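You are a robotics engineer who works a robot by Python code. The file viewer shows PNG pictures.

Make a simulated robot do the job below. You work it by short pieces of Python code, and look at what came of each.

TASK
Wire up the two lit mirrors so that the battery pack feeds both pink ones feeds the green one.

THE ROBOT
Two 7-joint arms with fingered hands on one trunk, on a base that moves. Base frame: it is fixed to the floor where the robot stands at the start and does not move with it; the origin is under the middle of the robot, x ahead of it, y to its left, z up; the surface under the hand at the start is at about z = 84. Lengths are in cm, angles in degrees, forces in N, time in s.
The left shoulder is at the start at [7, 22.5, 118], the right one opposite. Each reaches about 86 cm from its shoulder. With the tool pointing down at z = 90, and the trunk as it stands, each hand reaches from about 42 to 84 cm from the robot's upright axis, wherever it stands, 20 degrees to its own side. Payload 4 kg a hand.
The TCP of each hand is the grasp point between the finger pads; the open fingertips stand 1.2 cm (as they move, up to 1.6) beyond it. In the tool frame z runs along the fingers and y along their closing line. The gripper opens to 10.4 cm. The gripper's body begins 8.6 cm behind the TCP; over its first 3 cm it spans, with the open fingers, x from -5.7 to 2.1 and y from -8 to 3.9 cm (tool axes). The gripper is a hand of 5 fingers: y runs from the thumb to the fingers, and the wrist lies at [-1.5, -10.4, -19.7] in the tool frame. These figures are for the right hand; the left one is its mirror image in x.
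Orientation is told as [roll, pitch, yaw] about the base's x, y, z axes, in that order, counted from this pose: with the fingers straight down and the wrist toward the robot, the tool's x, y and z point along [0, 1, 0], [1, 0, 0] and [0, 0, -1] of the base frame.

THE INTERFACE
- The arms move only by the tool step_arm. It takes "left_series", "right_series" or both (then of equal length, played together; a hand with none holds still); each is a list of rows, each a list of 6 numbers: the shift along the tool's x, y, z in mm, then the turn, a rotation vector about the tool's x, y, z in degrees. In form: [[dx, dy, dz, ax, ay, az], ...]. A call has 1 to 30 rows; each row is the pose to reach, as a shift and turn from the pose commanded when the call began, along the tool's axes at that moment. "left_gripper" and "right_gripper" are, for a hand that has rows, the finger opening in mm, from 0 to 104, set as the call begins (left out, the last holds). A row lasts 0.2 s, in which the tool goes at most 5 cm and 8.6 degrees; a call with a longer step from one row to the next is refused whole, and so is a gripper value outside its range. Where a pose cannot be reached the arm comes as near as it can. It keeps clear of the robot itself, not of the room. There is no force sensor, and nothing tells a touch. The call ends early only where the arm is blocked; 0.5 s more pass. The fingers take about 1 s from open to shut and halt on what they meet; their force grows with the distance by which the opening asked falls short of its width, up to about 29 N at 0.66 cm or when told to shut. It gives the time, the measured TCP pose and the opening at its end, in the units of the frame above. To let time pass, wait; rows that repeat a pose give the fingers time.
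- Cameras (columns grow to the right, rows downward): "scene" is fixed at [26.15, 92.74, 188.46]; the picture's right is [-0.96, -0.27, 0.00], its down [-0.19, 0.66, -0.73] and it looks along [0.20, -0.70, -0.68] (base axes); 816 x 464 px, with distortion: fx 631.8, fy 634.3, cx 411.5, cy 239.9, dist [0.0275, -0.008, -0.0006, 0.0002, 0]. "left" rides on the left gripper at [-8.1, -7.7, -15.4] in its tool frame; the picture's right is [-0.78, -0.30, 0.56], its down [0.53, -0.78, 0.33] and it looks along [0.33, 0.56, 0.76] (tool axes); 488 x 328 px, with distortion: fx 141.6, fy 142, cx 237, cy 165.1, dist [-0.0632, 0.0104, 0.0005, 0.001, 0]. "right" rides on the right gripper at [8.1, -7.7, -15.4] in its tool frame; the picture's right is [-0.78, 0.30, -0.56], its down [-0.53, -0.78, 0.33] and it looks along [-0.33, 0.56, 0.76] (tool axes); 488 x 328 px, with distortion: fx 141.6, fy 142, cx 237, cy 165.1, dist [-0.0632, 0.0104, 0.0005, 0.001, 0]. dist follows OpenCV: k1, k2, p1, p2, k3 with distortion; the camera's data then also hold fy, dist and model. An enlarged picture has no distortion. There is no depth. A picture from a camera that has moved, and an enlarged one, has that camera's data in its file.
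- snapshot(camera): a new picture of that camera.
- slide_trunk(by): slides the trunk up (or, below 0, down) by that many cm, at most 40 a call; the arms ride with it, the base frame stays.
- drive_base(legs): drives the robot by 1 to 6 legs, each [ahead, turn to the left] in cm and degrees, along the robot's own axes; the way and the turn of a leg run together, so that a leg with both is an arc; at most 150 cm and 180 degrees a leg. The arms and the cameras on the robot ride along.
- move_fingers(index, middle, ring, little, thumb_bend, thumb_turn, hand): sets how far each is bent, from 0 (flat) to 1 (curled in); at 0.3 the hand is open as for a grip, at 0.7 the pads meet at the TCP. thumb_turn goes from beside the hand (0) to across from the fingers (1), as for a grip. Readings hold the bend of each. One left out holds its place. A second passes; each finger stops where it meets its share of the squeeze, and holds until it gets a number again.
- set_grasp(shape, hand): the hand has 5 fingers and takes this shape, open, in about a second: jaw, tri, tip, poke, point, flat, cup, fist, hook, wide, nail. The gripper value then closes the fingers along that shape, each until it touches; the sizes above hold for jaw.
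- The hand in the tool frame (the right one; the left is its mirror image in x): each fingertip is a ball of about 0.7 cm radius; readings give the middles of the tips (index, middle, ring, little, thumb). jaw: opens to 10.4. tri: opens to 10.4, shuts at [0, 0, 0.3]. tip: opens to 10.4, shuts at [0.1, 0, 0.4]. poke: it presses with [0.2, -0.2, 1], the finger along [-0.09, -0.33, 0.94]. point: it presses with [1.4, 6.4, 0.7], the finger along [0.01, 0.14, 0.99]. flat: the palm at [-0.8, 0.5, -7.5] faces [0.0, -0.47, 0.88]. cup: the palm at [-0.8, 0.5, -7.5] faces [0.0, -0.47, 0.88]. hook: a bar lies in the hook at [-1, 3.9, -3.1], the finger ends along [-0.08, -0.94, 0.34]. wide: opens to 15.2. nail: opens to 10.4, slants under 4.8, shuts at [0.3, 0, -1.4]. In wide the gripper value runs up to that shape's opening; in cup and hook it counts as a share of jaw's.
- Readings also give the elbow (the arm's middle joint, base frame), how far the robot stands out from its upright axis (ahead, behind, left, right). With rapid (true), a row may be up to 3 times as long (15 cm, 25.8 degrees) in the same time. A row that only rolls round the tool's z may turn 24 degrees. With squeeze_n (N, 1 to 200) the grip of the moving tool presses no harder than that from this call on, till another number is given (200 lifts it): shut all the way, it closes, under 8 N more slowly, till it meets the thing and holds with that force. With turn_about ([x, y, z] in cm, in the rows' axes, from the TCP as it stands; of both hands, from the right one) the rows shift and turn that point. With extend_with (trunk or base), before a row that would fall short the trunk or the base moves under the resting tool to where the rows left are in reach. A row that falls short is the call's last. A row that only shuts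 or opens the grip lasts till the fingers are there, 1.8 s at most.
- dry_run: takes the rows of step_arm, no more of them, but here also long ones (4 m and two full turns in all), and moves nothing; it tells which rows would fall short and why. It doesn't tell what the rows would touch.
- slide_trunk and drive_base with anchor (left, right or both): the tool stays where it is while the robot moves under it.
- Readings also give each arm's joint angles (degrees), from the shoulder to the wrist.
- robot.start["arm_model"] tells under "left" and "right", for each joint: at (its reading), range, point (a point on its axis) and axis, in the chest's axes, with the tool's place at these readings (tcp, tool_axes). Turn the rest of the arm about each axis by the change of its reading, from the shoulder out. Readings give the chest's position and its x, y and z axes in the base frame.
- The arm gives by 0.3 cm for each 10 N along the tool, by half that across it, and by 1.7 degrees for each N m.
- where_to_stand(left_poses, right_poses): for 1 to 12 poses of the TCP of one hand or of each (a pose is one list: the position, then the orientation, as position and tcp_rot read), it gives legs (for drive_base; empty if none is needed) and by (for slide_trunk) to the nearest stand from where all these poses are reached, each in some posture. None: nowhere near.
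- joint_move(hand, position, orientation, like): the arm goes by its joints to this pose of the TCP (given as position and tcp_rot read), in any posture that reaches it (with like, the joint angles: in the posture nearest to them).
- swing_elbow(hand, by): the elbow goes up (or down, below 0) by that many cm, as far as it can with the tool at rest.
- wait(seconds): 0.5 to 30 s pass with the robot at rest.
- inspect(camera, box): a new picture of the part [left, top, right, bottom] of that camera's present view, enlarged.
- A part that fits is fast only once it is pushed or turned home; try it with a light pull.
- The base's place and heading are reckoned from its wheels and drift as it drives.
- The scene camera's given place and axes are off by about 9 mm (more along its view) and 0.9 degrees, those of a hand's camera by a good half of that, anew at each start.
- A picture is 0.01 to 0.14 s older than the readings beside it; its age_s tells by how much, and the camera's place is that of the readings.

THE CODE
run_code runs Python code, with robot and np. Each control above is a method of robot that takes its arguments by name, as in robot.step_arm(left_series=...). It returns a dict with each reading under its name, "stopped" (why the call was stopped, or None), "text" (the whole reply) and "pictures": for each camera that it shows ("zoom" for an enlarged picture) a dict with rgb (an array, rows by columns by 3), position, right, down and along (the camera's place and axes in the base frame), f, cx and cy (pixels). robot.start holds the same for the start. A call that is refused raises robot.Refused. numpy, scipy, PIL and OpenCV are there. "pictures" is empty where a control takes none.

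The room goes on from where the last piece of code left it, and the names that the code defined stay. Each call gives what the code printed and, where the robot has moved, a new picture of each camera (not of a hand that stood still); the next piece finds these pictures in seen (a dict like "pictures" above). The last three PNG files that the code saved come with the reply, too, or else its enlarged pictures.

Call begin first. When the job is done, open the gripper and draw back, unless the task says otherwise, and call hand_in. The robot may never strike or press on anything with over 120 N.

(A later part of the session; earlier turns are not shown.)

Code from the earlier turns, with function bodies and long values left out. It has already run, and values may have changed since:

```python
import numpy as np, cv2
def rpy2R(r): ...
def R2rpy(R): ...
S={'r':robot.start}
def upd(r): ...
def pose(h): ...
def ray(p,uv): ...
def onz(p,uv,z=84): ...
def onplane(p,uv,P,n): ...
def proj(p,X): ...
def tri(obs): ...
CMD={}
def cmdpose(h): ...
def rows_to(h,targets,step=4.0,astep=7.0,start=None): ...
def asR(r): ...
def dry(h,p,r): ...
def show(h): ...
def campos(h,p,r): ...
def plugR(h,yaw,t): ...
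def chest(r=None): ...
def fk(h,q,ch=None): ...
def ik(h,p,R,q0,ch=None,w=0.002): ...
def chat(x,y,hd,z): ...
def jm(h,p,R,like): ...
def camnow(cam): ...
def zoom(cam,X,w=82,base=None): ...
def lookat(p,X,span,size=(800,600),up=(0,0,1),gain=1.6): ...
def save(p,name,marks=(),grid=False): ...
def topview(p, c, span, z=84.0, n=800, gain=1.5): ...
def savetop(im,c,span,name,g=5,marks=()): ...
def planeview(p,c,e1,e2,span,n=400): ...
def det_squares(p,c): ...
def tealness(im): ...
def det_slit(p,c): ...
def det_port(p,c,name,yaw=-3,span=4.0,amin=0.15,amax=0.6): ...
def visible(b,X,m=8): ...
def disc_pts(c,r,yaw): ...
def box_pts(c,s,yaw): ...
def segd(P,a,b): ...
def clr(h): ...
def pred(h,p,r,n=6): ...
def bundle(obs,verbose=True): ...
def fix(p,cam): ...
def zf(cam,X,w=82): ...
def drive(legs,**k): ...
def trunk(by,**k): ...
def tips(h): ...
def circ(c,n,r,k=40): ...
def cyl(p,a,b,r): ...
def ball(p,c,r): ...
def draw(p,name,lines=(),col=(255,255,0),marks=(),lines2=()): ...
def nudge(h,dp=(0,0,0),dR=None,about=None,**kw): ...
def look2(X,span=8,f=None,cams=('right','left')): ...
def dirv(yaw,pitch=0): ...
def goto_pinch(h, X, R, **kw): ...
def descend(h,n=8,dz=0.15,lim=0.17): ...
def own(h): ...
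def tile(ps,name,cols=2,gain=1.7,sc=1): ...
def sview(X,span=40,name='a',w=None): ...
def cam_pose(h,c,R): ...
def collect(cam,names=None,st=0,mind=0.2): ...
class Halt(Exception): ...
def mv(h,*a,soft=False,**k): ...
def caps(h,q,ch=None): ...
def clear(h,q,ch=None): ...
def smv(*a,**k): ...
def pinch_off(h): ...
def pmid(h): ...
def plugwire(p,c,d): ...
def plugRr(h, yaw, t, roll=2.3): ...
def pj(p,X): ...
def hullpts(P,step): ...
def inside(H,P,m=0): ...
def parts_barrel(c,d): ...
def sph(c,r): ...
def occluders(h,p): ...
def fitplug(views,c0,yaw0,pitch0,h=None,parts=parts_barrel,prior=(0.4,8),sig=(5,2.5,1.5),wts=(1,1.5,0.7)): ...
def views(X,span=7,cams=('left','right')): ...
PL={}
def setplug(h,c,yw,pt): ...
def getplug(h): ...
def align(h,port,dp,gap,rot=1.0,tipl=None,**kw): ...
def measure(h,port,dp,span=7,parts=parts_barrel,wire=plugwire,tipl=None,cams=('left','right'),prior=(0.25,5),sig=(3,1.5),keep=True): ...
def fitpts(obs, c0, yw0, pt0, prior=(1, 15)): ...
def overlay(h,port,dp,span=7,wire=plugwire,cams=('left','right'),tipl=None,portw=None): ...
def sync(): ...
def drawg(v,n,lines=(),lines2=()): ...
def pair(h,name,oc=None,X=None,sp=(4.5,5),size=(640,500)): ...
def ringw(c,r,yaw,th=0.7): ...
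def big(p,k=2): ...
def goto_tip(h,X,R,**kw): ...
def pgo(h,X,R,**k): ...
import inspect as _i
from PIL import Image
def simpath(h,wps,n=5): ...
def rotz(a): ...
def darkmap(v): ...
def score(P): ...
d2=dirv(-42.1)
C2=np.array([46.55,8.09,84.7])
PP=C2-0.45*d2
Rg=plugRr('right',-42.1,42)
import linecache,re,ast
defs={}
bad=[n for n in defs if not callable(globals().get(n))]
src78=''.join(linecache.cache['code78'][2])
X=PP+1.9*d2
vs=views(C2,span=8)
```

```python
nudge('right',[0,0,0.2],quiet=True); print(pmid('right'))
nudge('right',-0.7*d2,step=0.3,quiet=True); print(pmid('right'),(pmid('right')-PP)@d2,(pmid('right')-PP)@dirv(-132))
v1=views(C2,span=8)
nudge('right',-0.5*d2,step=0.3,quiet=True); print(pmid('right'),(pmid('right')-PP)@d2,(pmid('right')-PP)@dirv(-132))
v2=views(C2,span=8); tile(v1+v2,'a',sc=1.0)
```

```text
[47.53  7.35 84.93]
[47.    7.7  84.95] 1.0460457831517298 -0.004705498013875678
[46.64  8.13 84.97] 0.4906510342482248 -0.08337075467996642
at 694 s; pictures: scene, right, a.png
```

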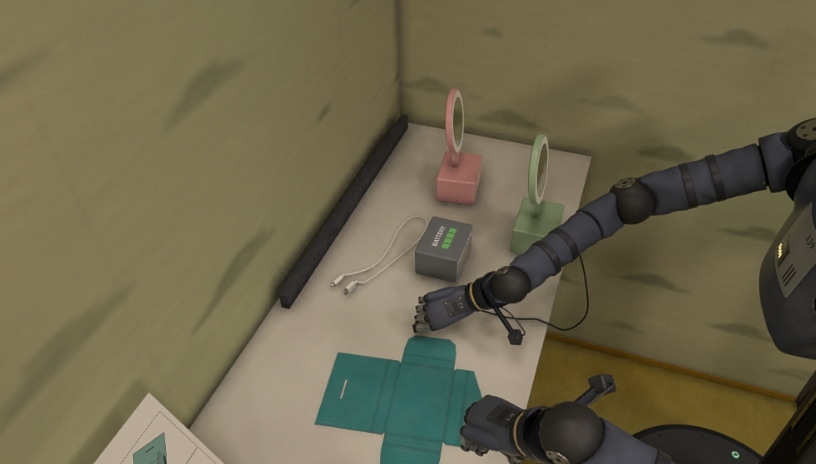

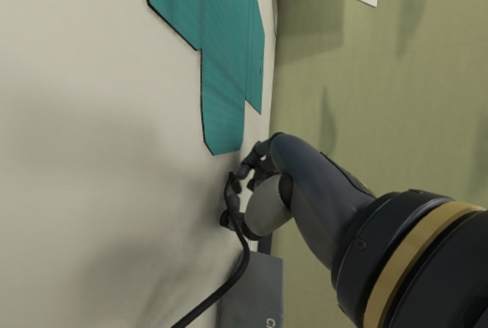

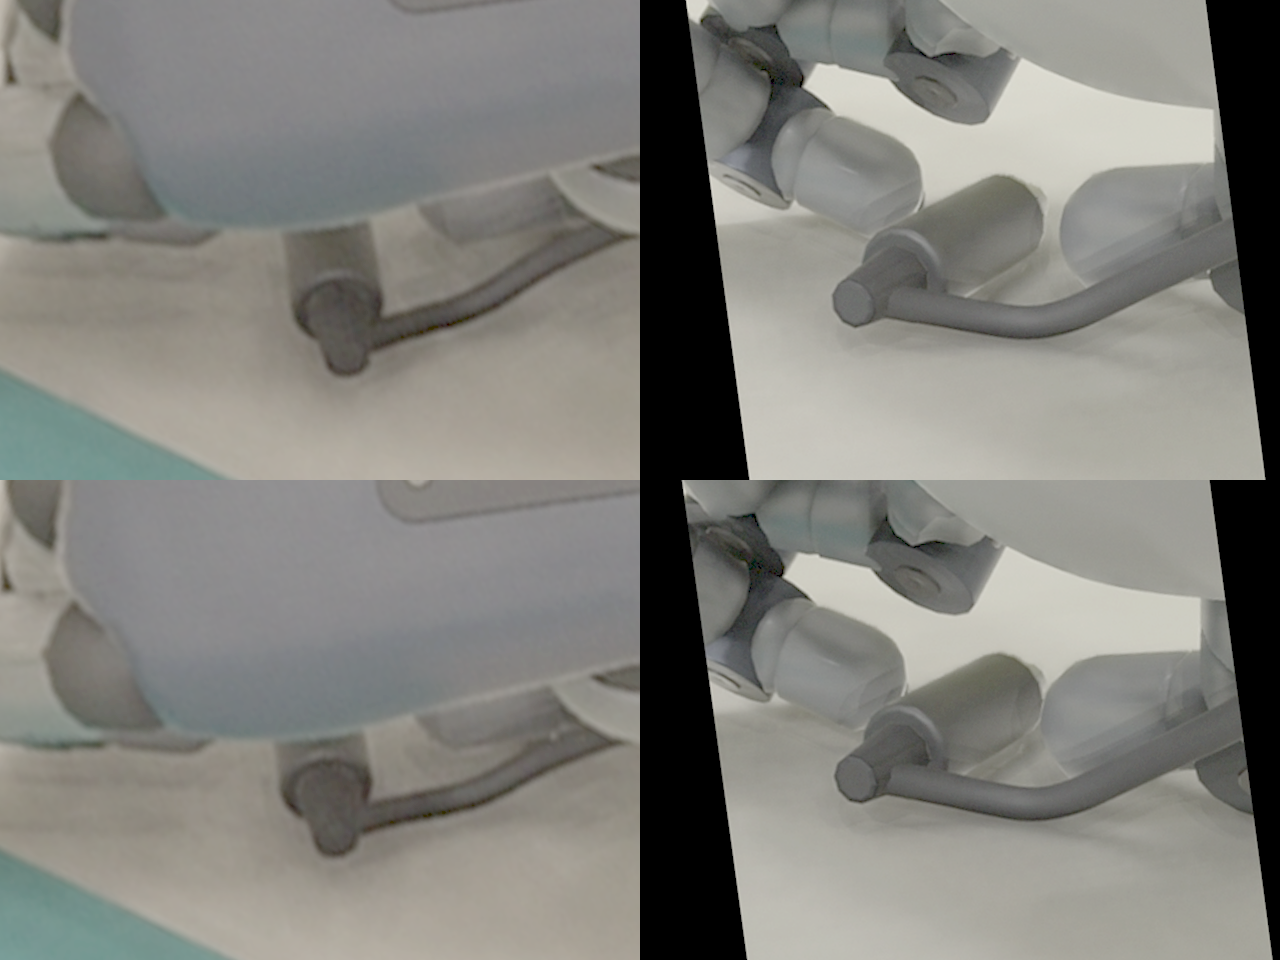

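```python
nudge('right',-0.5*d2,step=0.3,quiet=True); print(pmid('right'),(pmid('right')-PP)@d2,(pmid('right')-PP)@dirv(-132))
v2=views(C2,span=7)
for v,n in zip(v2,'ab'):
    draw(v,n,lines=plugwire(v,np.array([46.57,8.09,84.6]),d2),marks=[pmid('right'),tips('right')[0],tips('right')[4]])
```

```text
[46.24  8.43 84.8 ] -0.0072672878296609214 -0.03866195977964289
at 695 s; pictures: scene, right, a.png, b.png
```

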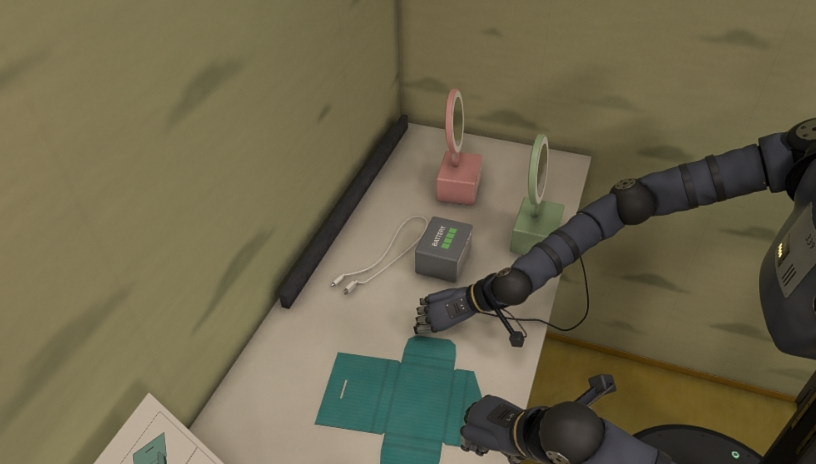

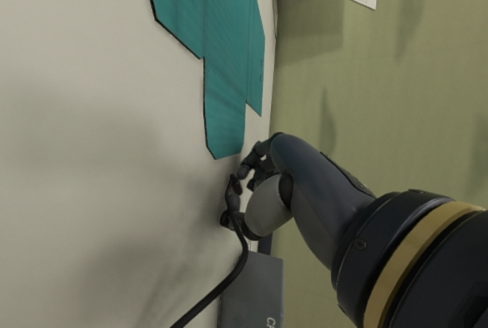

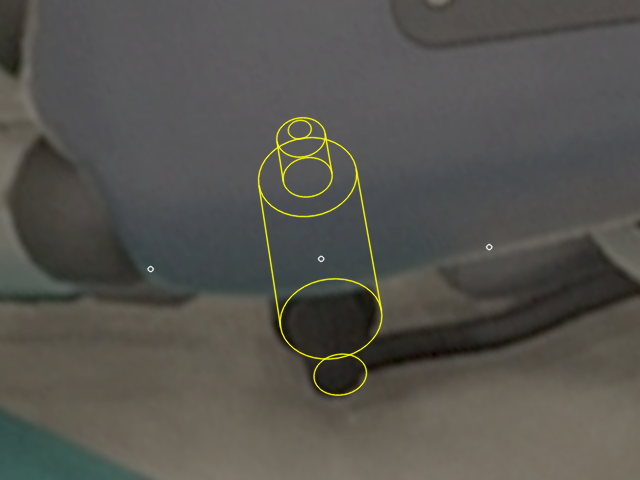

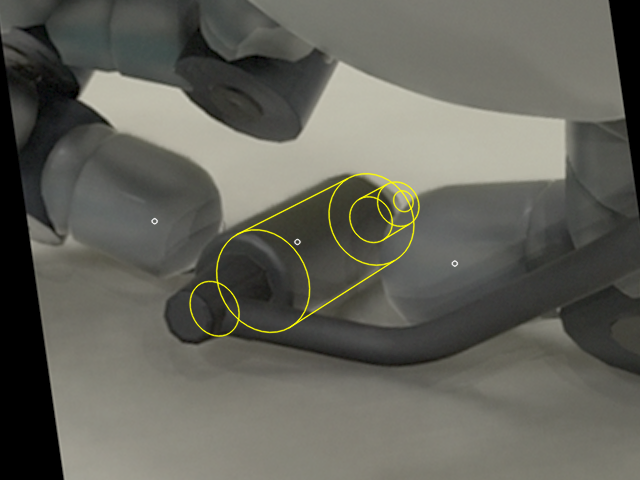

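```python
nudge('right',-0.15*d2+0.05*dirv(48),step=0.3,quiet=True); print(pmid('right'))
p_,R_=cmdpose('right')
mv('right',p_,R_,grip=0,squeeze_n=6,hold=4)
print(pmid('right'),tips('right')[[0,4]])
v1=views(C2,span=7)
nudge('right',[0,0,2.4],step=0.8)
v2=views(C2+[0,0,2.4],span=7); tile(v1+v2,'a',sc=1.0)
```

```text
[46.19  8.48 84.8 ]
right [47.22, 7.75, 84.02] [-42.0, -2.3, 48.1] open 0.75 J [63.0, -2.7, -83.0, 48.5, 11.3, -47.1, 17.6] el [11.23, -15.41, 106.48] t 697.2 stop None
[46.31  8.46 84.89] [[46.9   9.26 84.89]
 [45.42  7.48 84.92]]
right [47.1, 7.65, 86.18] [-42.0, -2.3, 48.1] open 0.67 J [64.5, -1.2, -82.0, 52.4, 12.9, -50.0, 16.0] el [11.62, -16.22, 106.98] t 698.3 stop None
at 698 s; pictures: scene, right, a.png
```

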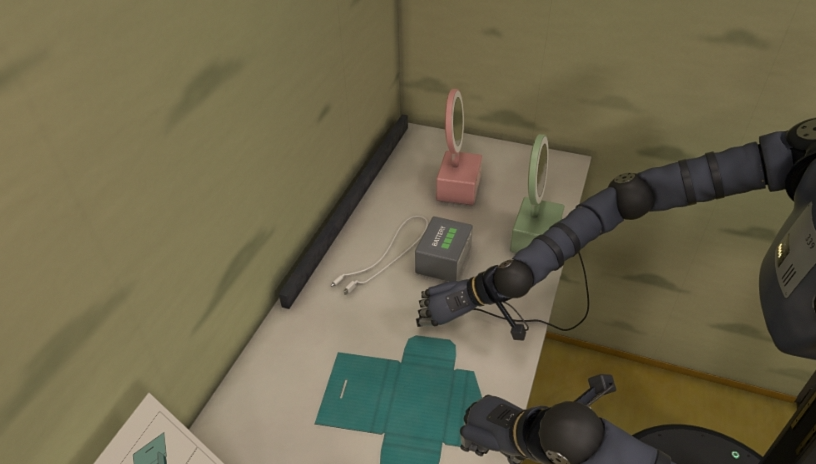

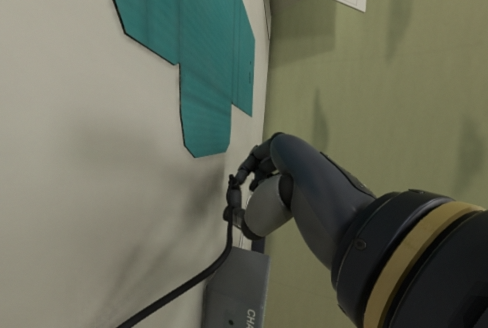

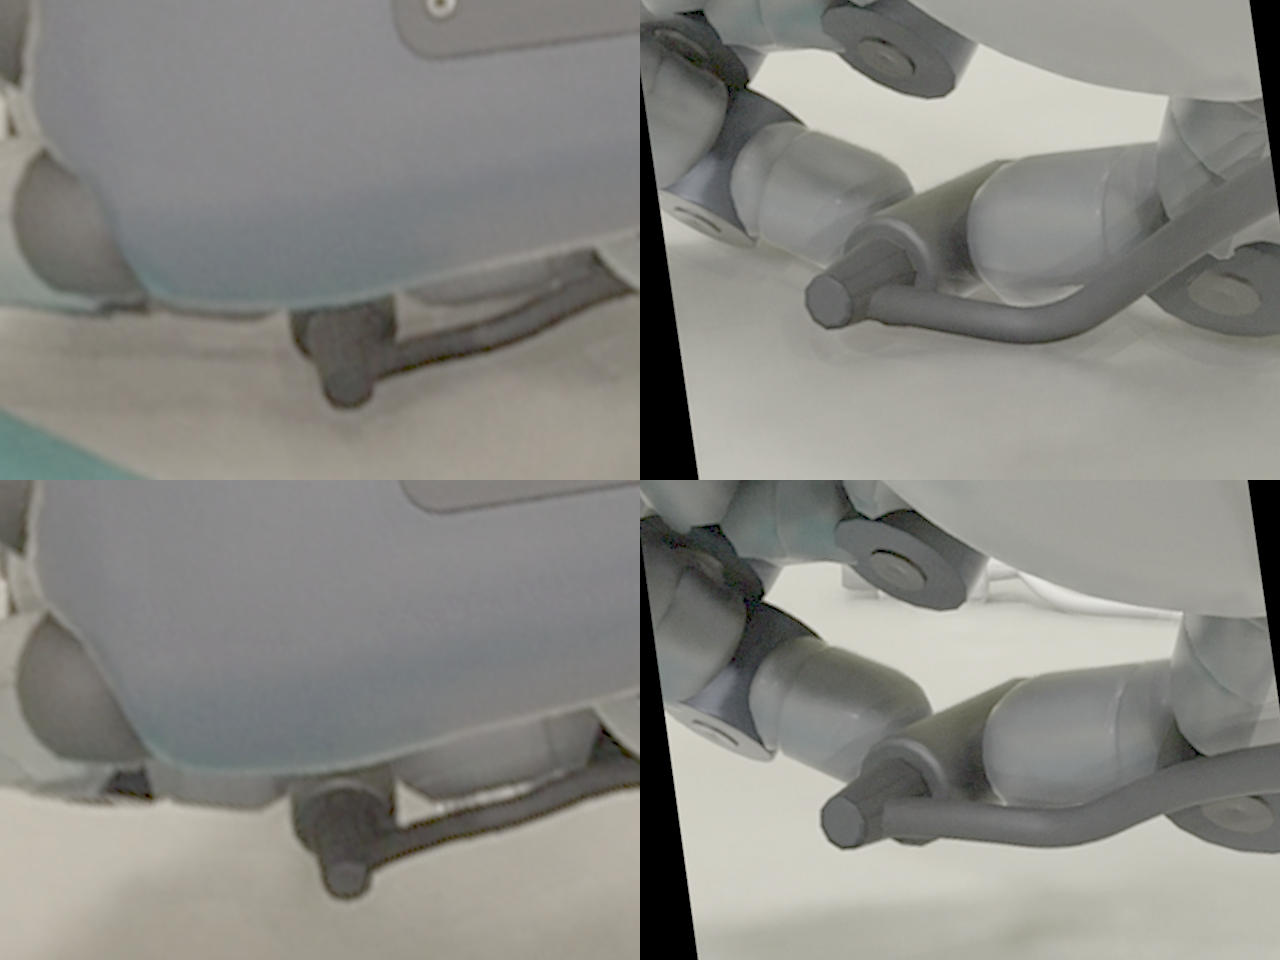

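```python
t_grasp=697.0
own0=own('right')
p_,R_=cmdpose('right')
mv('right',p_+[0,0,1.5],R_,grip=0,squeeze_n=12,quiet=True)
for X,yw,t in [((38,6,93),-42,42),((26,-6,96),-20,40),((19,-16,97),-10,40)]:
    pgo('right',X,plugRr('right',yw,t),minc=2.5)
own1=own('right'); tile([own0,own1],'a')
```

```text
right [38.73, 5.44, 92.1] [-42.0, -2.3, 48.1] open 0.45 J [65.5, 12.0, -82.2, 86.6, 13.4, -70.8, 20.6] el [11.74, -23.8, 107.62] t 701.4 stop None
   clear [(9.5, 'fore', 'gring'), (10.5, 'knuck', 'table'), (10.9, 'tips', 'bat')]
right [26.78, -6.23, 95.3] [-40.0, -2.4, 69.9] open 0.45 J [64.7, 48.8, -82.2, 126.2, 25.1, -56.1, 8.0] el [3.19, -42.81, 111.09] t 705.0 stop None
   clear [(8.4, 'tips', 'gbase'), (8.4, 'wrist', 'gring'), (8.7, 'thumb', 'gbase')]
!! not moving on: clearance ((1.9, 'upper', 'rwall'), array([ 66.,  78., -86., 137.,  40., -33., -12.]), np.float64(0.0), array([ -9.41, -50.89, 117.36]))
right [23.33, -11.16, 95.74] [-40.1, -2.5, 75.0] open 0.46 J [64.1, 63.0, -82.8, 133.3, 29.7, -45.7, 1.1] el [-2.81, -47.32, 113.93] t 706.2 stop None
Traceback (most recent call last):
  File "code139", line 7, in <module>
    pgo('right',X,plugRr('right',yw,t),minc=2.5)
    ~~~^^^^^^^^^^^^^^^^^^^^^^^^^^^^^^^^^^^^^^^^^
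  File "code116", line 4, in pgo
    def pgo(h,X,R,**k): return smv(h,np.array(X,float)-R@PIN[h],R,**k)
                               ~~~^^^^^^^^^^^^^^^^^^^^^^^^^^^^^^^^^^^^
  File "code58", line 26, in smv
    if not _smv(*a,**k): raise Halt('clearance')
                         ^^^^^^^^^^^^^^^^^^^^^^^
Halt: clearance
at 706 s; pictures: scene, right, 1095_zoom.png
```

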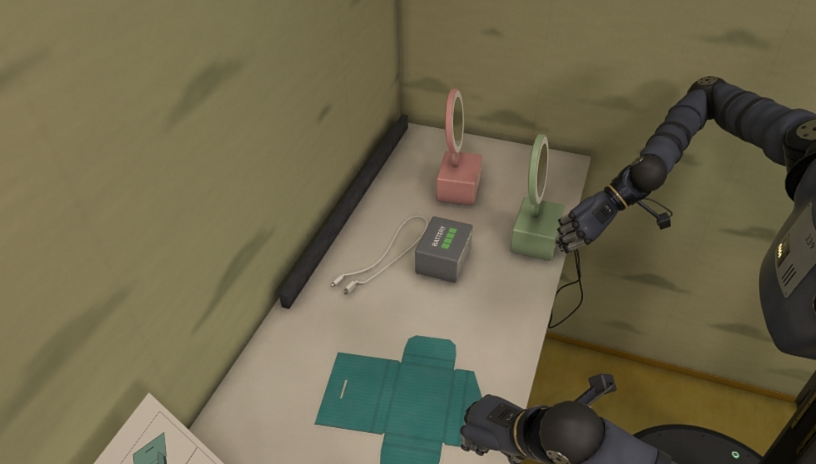

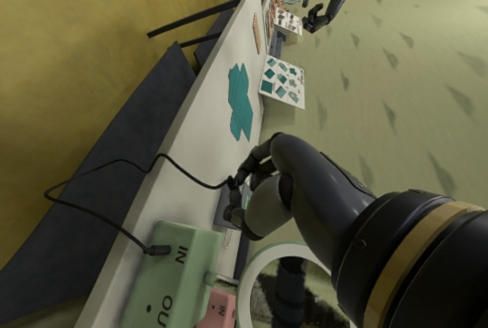

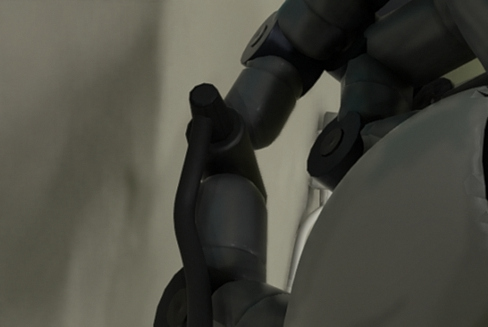

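```python
upd(robot.swing_elbow(hand='right',by=-15)); CMD['right']=None
print(S['r']['right_elbow'],S['r']['right_joint angles'],clr('right'))
own1=own('right'); tile([own0,own1],'a')
```

```text
[-7.66, -42.16, 99.71] [21.5, 45.9, -31.7, 133.4, 37.4, -63.8, -30.8] [(5.6, 'tips', 'gbase'), (6.8, 'thumb', 'gbase'), (8.4, 'knuck', 'gring')]
at 709 s; pictures: scene, a.png
```

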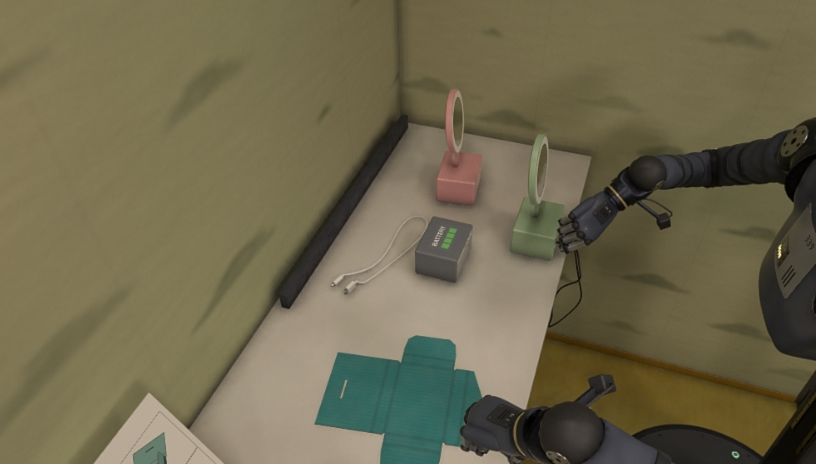

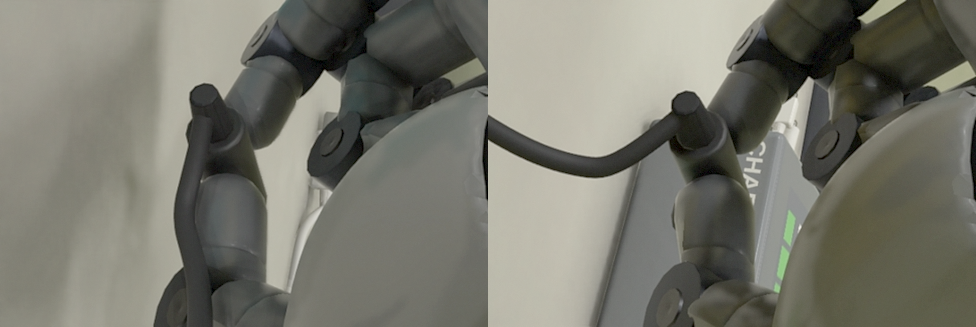

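```python
def elbow_ok(h='right',zmax=104):
    if S['r'][h+'_elbow'][2]>zmax+2:
        upd(robot.swing_elbow(hand=h,by=zmax-2-S['r'][h+'_elbow'][2])); CMD[h]=None; print('elbow',S['r'][h+'_elbow'])
for X,yw,t in [((19,-18,97),-10,40),((19,-32,97),-10,40),((22,-39,96),-10,40)]:
    pgo('right',X,plugRr('right',yw,t),minc=2.0)
own1=own('right'); tile([own0,own1],'a')
```

```text
right [20.37, -18.4, 96.31] [-40.0, -2.5, 79.7] open 0.41 J [6.7, 68.4, -18.6, 135.9, 56.4, -44.3, -39.1] el [-14.69, -49.6, 108.64] t 710.9 stop None
   clear [(2.8, 'upper', 'rwall'), (4.3, 'fore', 'rwall'), (6.8, 'tips', 'gbase')]
!! not moving on: clearance ((0.7, 'upper', 'rwall'), array([-22.,  74.,  10., 131.,  76., -36., -59.]), np.float64(0.0), array([-19.11, -51.08, 112.25]))
right [20.37, -18.4, 96.31] [-40.0, -2.5, 79.7] open 0.41 J [6.7, 68.4, -18.6, 135.9, 56.4, -44.3, -39.1] el [-14.69, -49.6, 108.64] t 710.9 stop None
Traceback (most recent call last):
  File "code141", line 6, in <module>
    pgo('right',X,plugRr('right',yw,t),minc=2.0)
    ~~~^^^^^^^^^^^^^^^^^^^^^^^^^^^^^^^^^^^^^^^^^
  File "code116", line 4, in pgo
    def pgo(h,X,R,**k): return smv(h,np.array(X,float)-R@PIN[h],R,**k)
                               ~~~^^^^^^^^^^^^^^^^^^^^^^^^^^^^^^^^^^^^
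  File "code58", line 26, in smv
    if not _smv(*a,**k): raise Halt('clearance')
                         ^^^^^^^^^^^^^^^^^^^^^^^
Halt: clearance
at 711 s; pictures: scene, right
```

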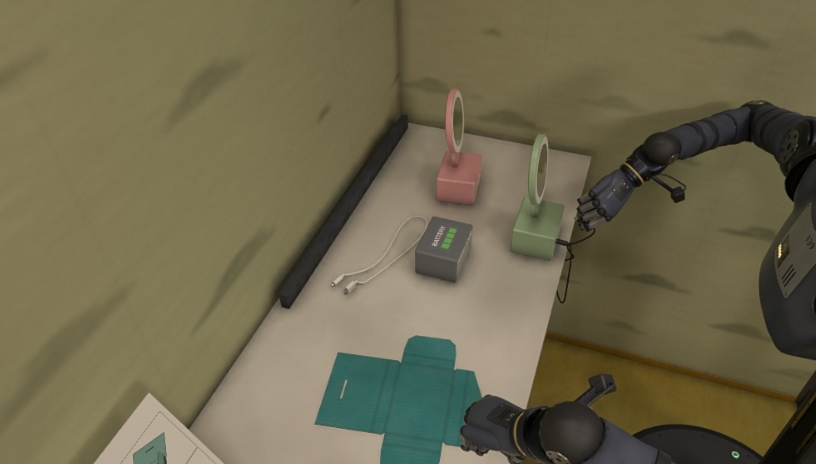

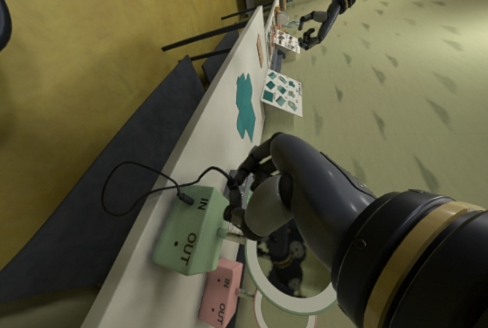

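```python
def elb(h,z):
    upd(robot.swing_elbow(hand=h,by=z-S['r'][h+'_elbow'][2])); CMD[h]=None; print('elbow',S['r'][h+'_elbow'])
elb('right',96)
for X,yw,t in [((19,-31,97),-10,40),((22,-39,96),-10,40)]:
    if S['r']['right_elbow'][2]>104: elb('right',96)
    pgo('right',X,plugRr('right',yw,t),minc=2.0)
own1=own('right'); tile([own0,own1],'a')
```

```text
elbow [-16.15, -40.94, 96.2]
right [20.2, -30.88, 96.15] [-39.9, -2.7, 80.2] open 0.0 J [-13.7, 47.7, 24.2, 123.6, 81.6, -66.9, -80.6] el [-21.5, -44.06, 99.55] t 716.3 stop None
   clear [(6.2, 'tips', 'gbase'), (7.6, 'pip', 'gbase'), (7.6, 'pip', 'gring')]
right [23.17, -38.72, 95.02] [-39.9, -2.5, 80.2] open 0.0 J [-9.4, 50.6, 25.5, 106.9, 90.2, -69.5, -94.7] el [-19.33, -45.33, 100.66] t 719.3 stop None
   clear [(6.2, 'knuck', 'gring'), (6.2, 'pip', 'gbase'), (6.2, 'pip', 'gring')]
at 720 s; pictures: scene, right, a.png
```

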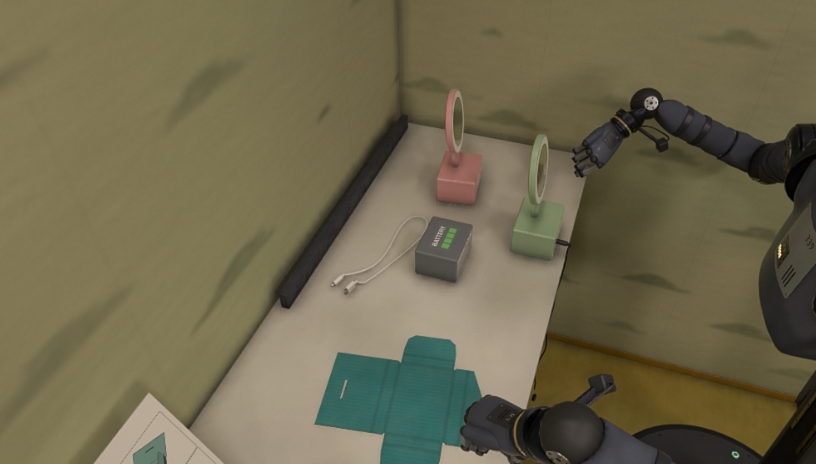

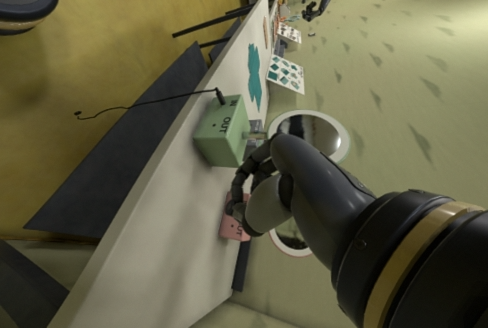

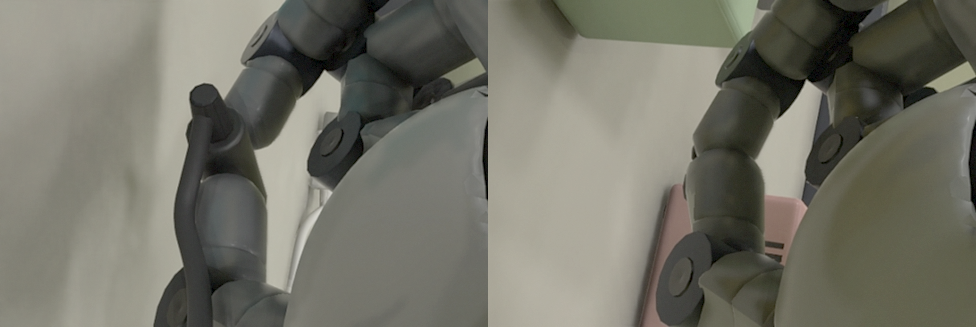

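```python
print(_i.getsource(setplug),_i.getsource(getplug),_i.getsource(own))
for n in ('PLUG','INH','HELD'):
    if n in globals(): print(n,globals()[n])
print(S['r']['trunk travel left (down, up)'],S['r']['stands out'])
b=fix(camnow('right'),'right')
z=robot.inspect(camera='right',box=[40,60,240,194]); Image.fromarray(z['pictures']['zoom']['rgb']).resize((976,656)).save('a.png')
z=robot.inspect(camera='right',box=[40,85,122,140]); Image.fromarray(z['pictures']['zoom']['rgb']).resize((976,656)).save('b.png')
p=camnow('left'); Image.fromarray(p['rgb']).resize((976,656)).save('c.png')
import os; print(os.getcwd(), len(os.listdir('.')), sorted(os.listdir('.'))[:10])
```

```text
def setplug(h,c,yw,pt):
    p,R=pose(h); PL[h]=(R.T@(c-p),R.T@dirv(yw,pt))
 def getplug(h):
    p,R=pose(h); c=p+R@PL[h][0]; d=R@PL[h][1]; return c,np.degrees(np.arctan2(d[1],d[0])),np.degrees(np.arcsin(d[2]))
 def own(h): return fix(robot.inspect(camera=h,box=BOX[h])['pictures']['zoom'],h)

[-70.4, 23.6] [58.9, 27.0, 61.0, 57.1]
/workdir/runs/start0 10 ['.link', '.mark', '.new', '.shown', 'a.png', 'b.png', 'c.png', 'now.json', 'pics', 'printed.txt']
at 725 s; pictures: a.png, b.png, c.png
```

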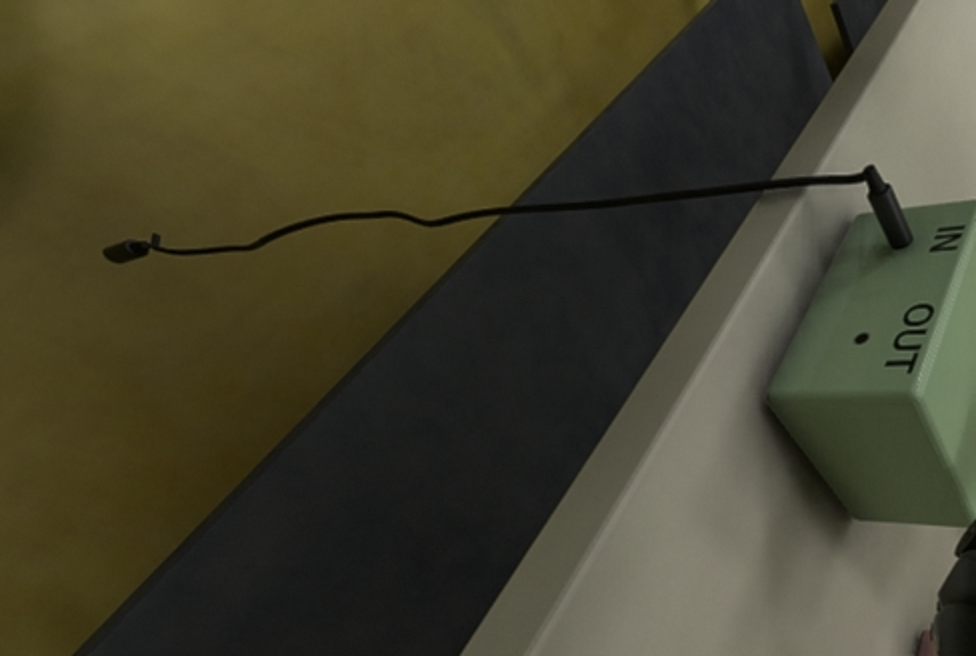

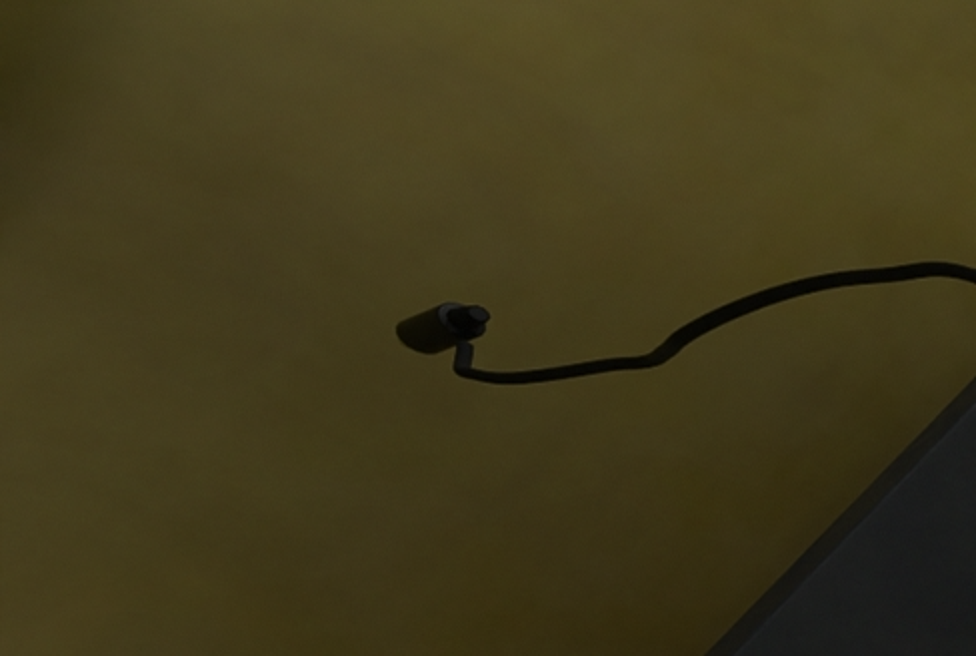

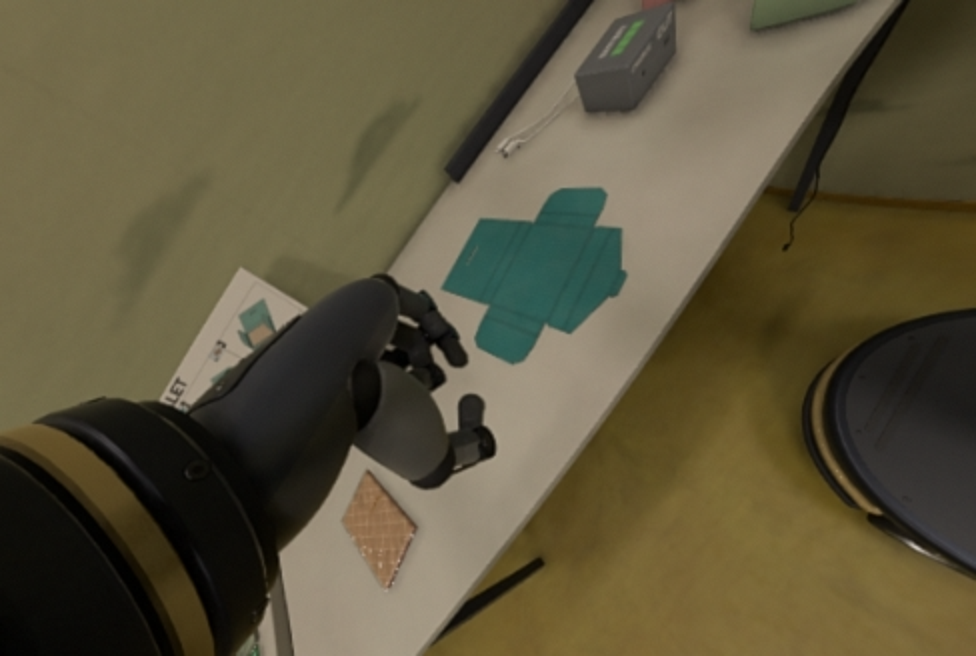

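```python
print(PL)
upd(robot.wait(seconds=8))
gIN=np.array([24.0,-20.34,88.13])
v=lookat(zf('right',gIN-[1.5,0,0],w=82),gIN-[1.5,0,0],8,size=(640,480))
v2=lookat(zf('scene',gIN-[2.5,-1,0],w=136),gIN-[2.5,-1,0],8,size=(640,480))
tile([v,v2],'a')
z=robot.inspect(camera='right',box=[40,85,122,140]); Image.fromarray(z['pictures']['zoom']['rgb']).resize((976,656)).save('b.png')
```

```text
{'left': (array([ 0.1 , -0.09, -0.88]), array([ 0.78, -0.04,  0.63]))}
at 736 s; pictures: scene, a.png, b.png
```

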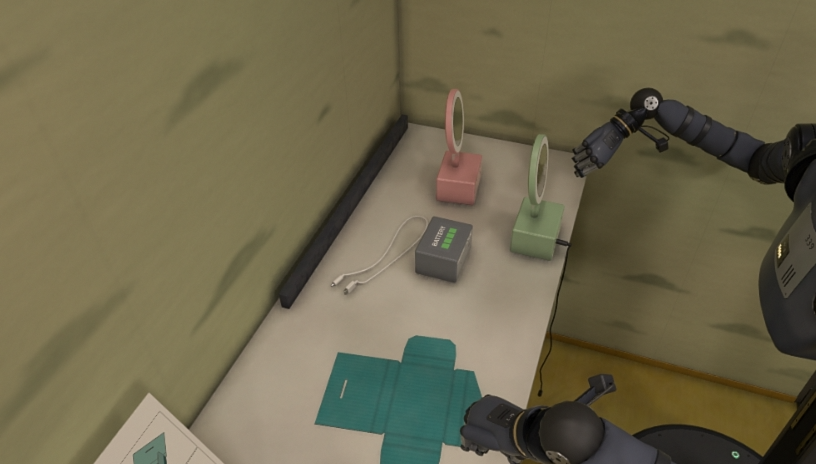

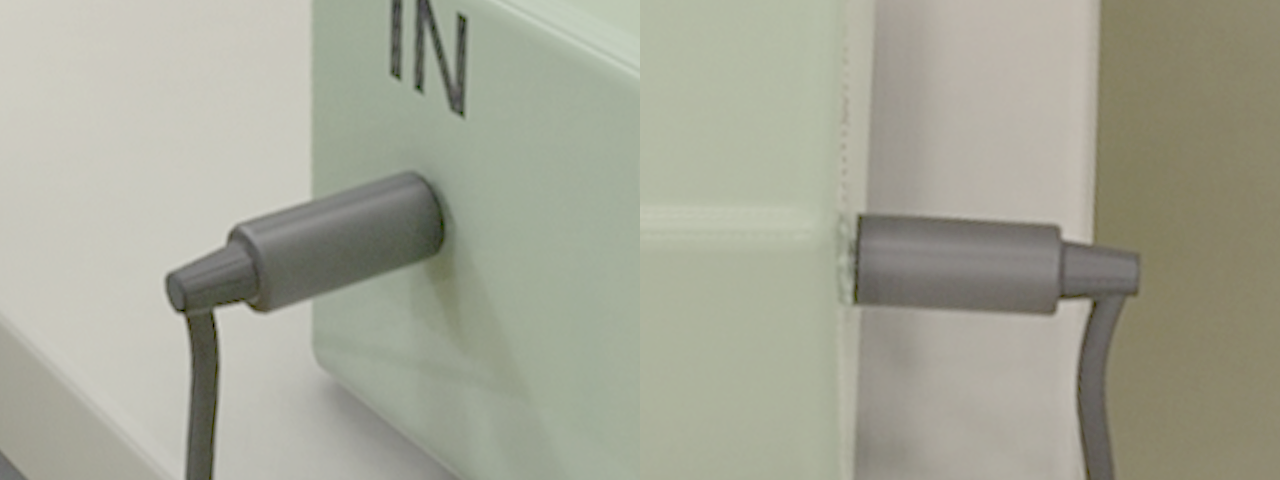

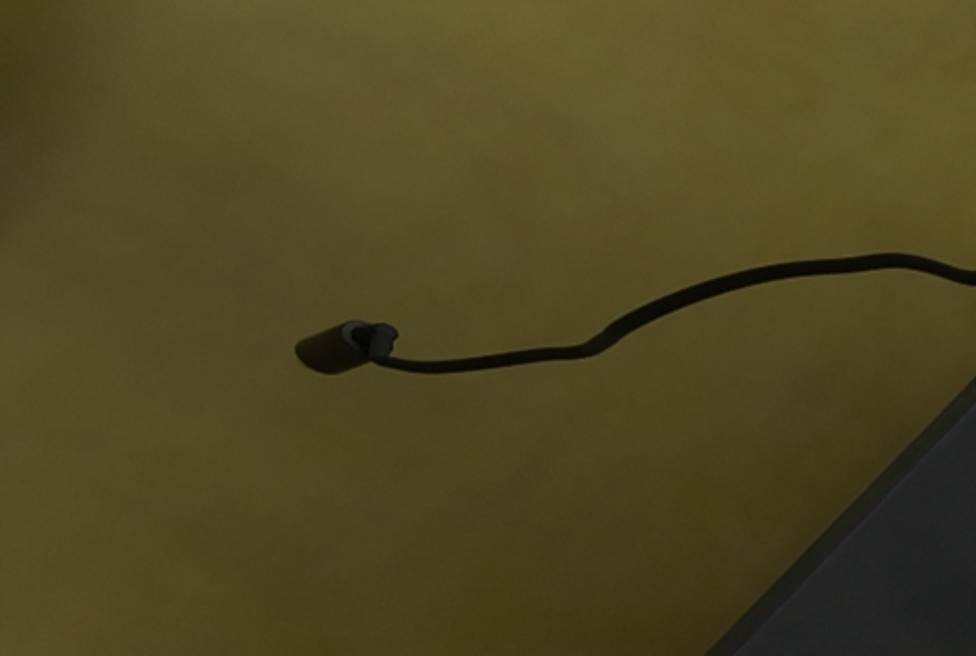

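```python
p_,R_=cmdpose('right'); mv('right',p_,R_,grip=25,squeeze_n=200,quiet=True)
drive([[-17,0]])
ims=[]
for shp in ('tri','tip','nail'):
    upd(robot.set_grasp(shape=shp,hand='right'))
    p_,R_=cmdpose('right'); mv('right',p_,R_,grip=9,hold=6,quiet=True)
    p_,R_=pose('right'); print(shp,S['r']['right_opening'],S['r']['right_bend']); print(np.round((tips('right')-p_)@R_,2))
    ims.append(own('right'))
    ims.append(lookat(zf('scene',p_,w=136),p_,12,size=(488,328)))
tile(ims,'a',sc=1.5)
```

```text
base [-42.58, 2.61, 0.6] None [-42.6, 2.71, 120.89]
left [10.36, 43.88, 103.68] [-0.4, -2.2, -29.6] open 1.91 J [62.0, 78.0, -53.5, 97.3, 95.4, -61.5, -14.9] el [-28.31, 57.31, 118.04] t 739.6 stop None
right [6.05, -38.91, 94.78] [-39.7, -2.4, 80.3] open 2.44 J [-9.3, 50.8, 25.3, 107.1, 89.9, -69.5, -94.4] el [-36.45, -45.73, 100.63] t 739.6 stop None
tri 0.98 [0.68, 0.67, 0.95, 0.96, 0.66, 1.0]
[[ 0.79  1.08  0.27]
 [-0.91  1.07  0.44]
 [-2.47 -0.66 -5.5 ]
 [-3.56 -0.81 -6.17]
 [-0.02 -1.16  0.34]]
tip 0.8 [0.66, 0.93, 0.95, 0.96, 0.67, 1.0]
[[ 0.12  1.09  0.37]
 [-0.86 -0.21 -4.76]
 [-2.47 -0.66 -5.5 ]
 [-3.56 -0.81 -6.17]
 [-0.06 -1.36  0.32]]
nail 0.89 [0.74, 0.93, 0.95, 0.96, 0.5, 1.0]
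[[ 0.43  1.13 -1.31]
 [-0.9  -0.31 -4.76]
 [-2.47 -0.66 -5.5 ]
 [-3.56 -0.81 -6.17]
 [ 0.28 -1.26 -1.47]]
Traceback (most recent call last):
  File "code145", line 11, in <module>
    tile(ims,'a',sc=1.5)
    ~~~~^^^^^^^^^^^^^^^^
  File "code38", line 6, in tile
    im=np.vstack([np.hstack(ims[i:i+cols]) for i in range(0,len(ims),cols)])
                  ~~~~~~~~~^^^^^^^^^^^^^^^
ValueError: all the input array dimensions except for the concatenation axis must match exactly, but along dimension 0, the array at index 0 has size 327 and the array at index 1 has size 328
at 752 s; pictures: scene, right, left, 1139_zoom.png, 1142_zoom.png, 1144_zoom.png
```

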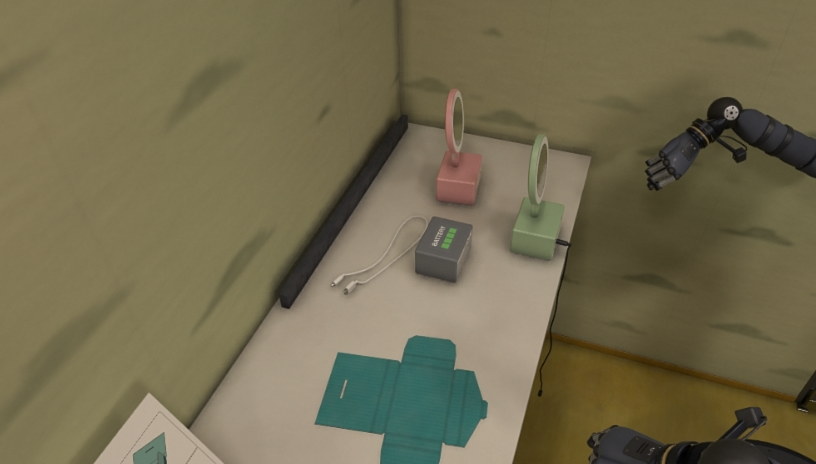

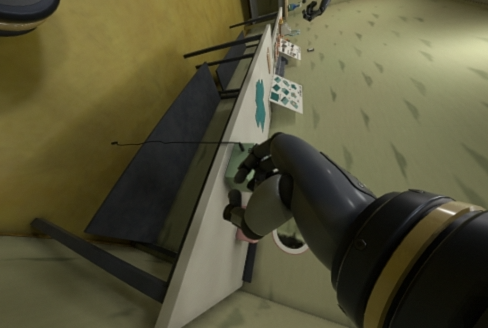

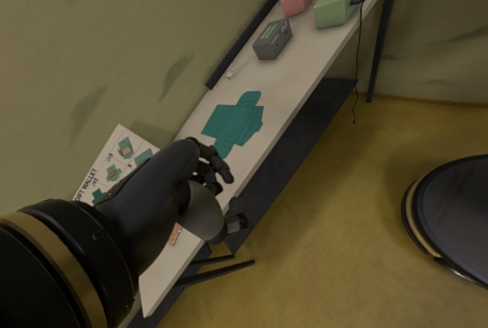

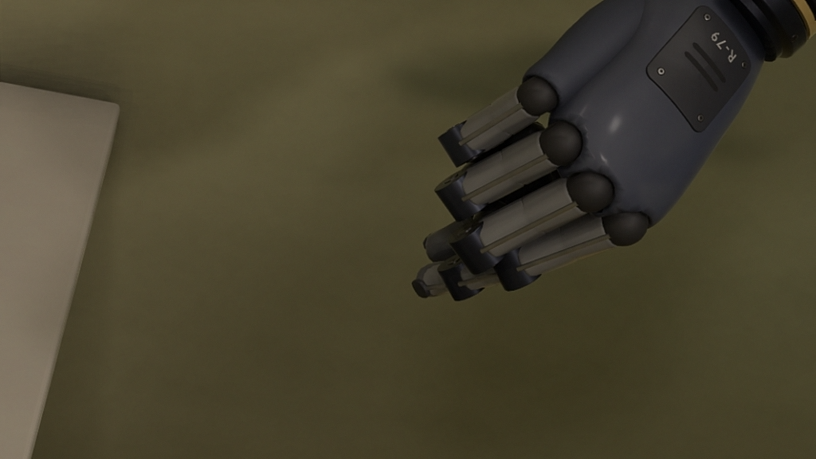

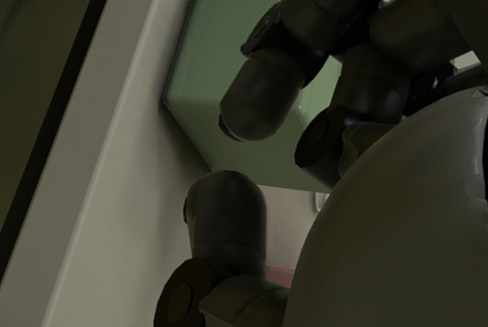

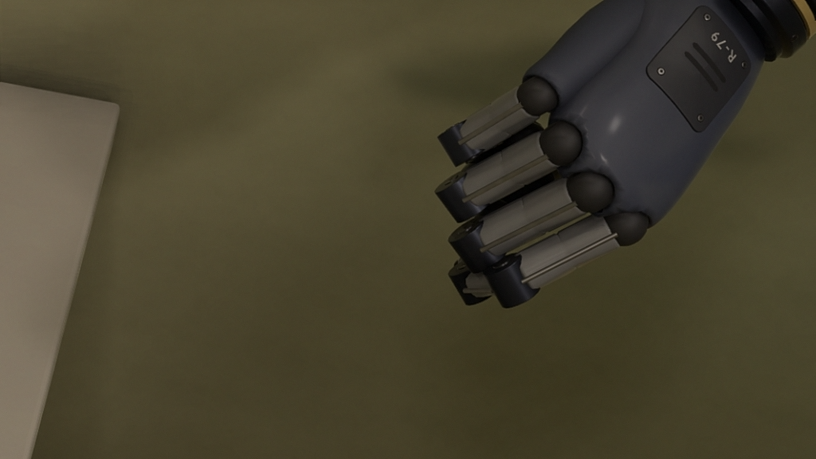

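```python
tile([ims[0],ims[2],ims[4]],'a',cols=3,sc=1.3)
pr=fix(camnow('right'),'right'); pl=fix(camnow('left'),'left')
Image.fromarray(np.clip(pr['rgb']*1.6,0,255).astype(np.uint8)).resize((1464,984)).save('b.png')
Image.fromarray(np.clip(pl['rgb']*1.6,0,255).astype(np.uint8)).resize((1464,984)).save('c.png')
```

```text
at 752 s; pictures: a.png, b.png, c.png
```

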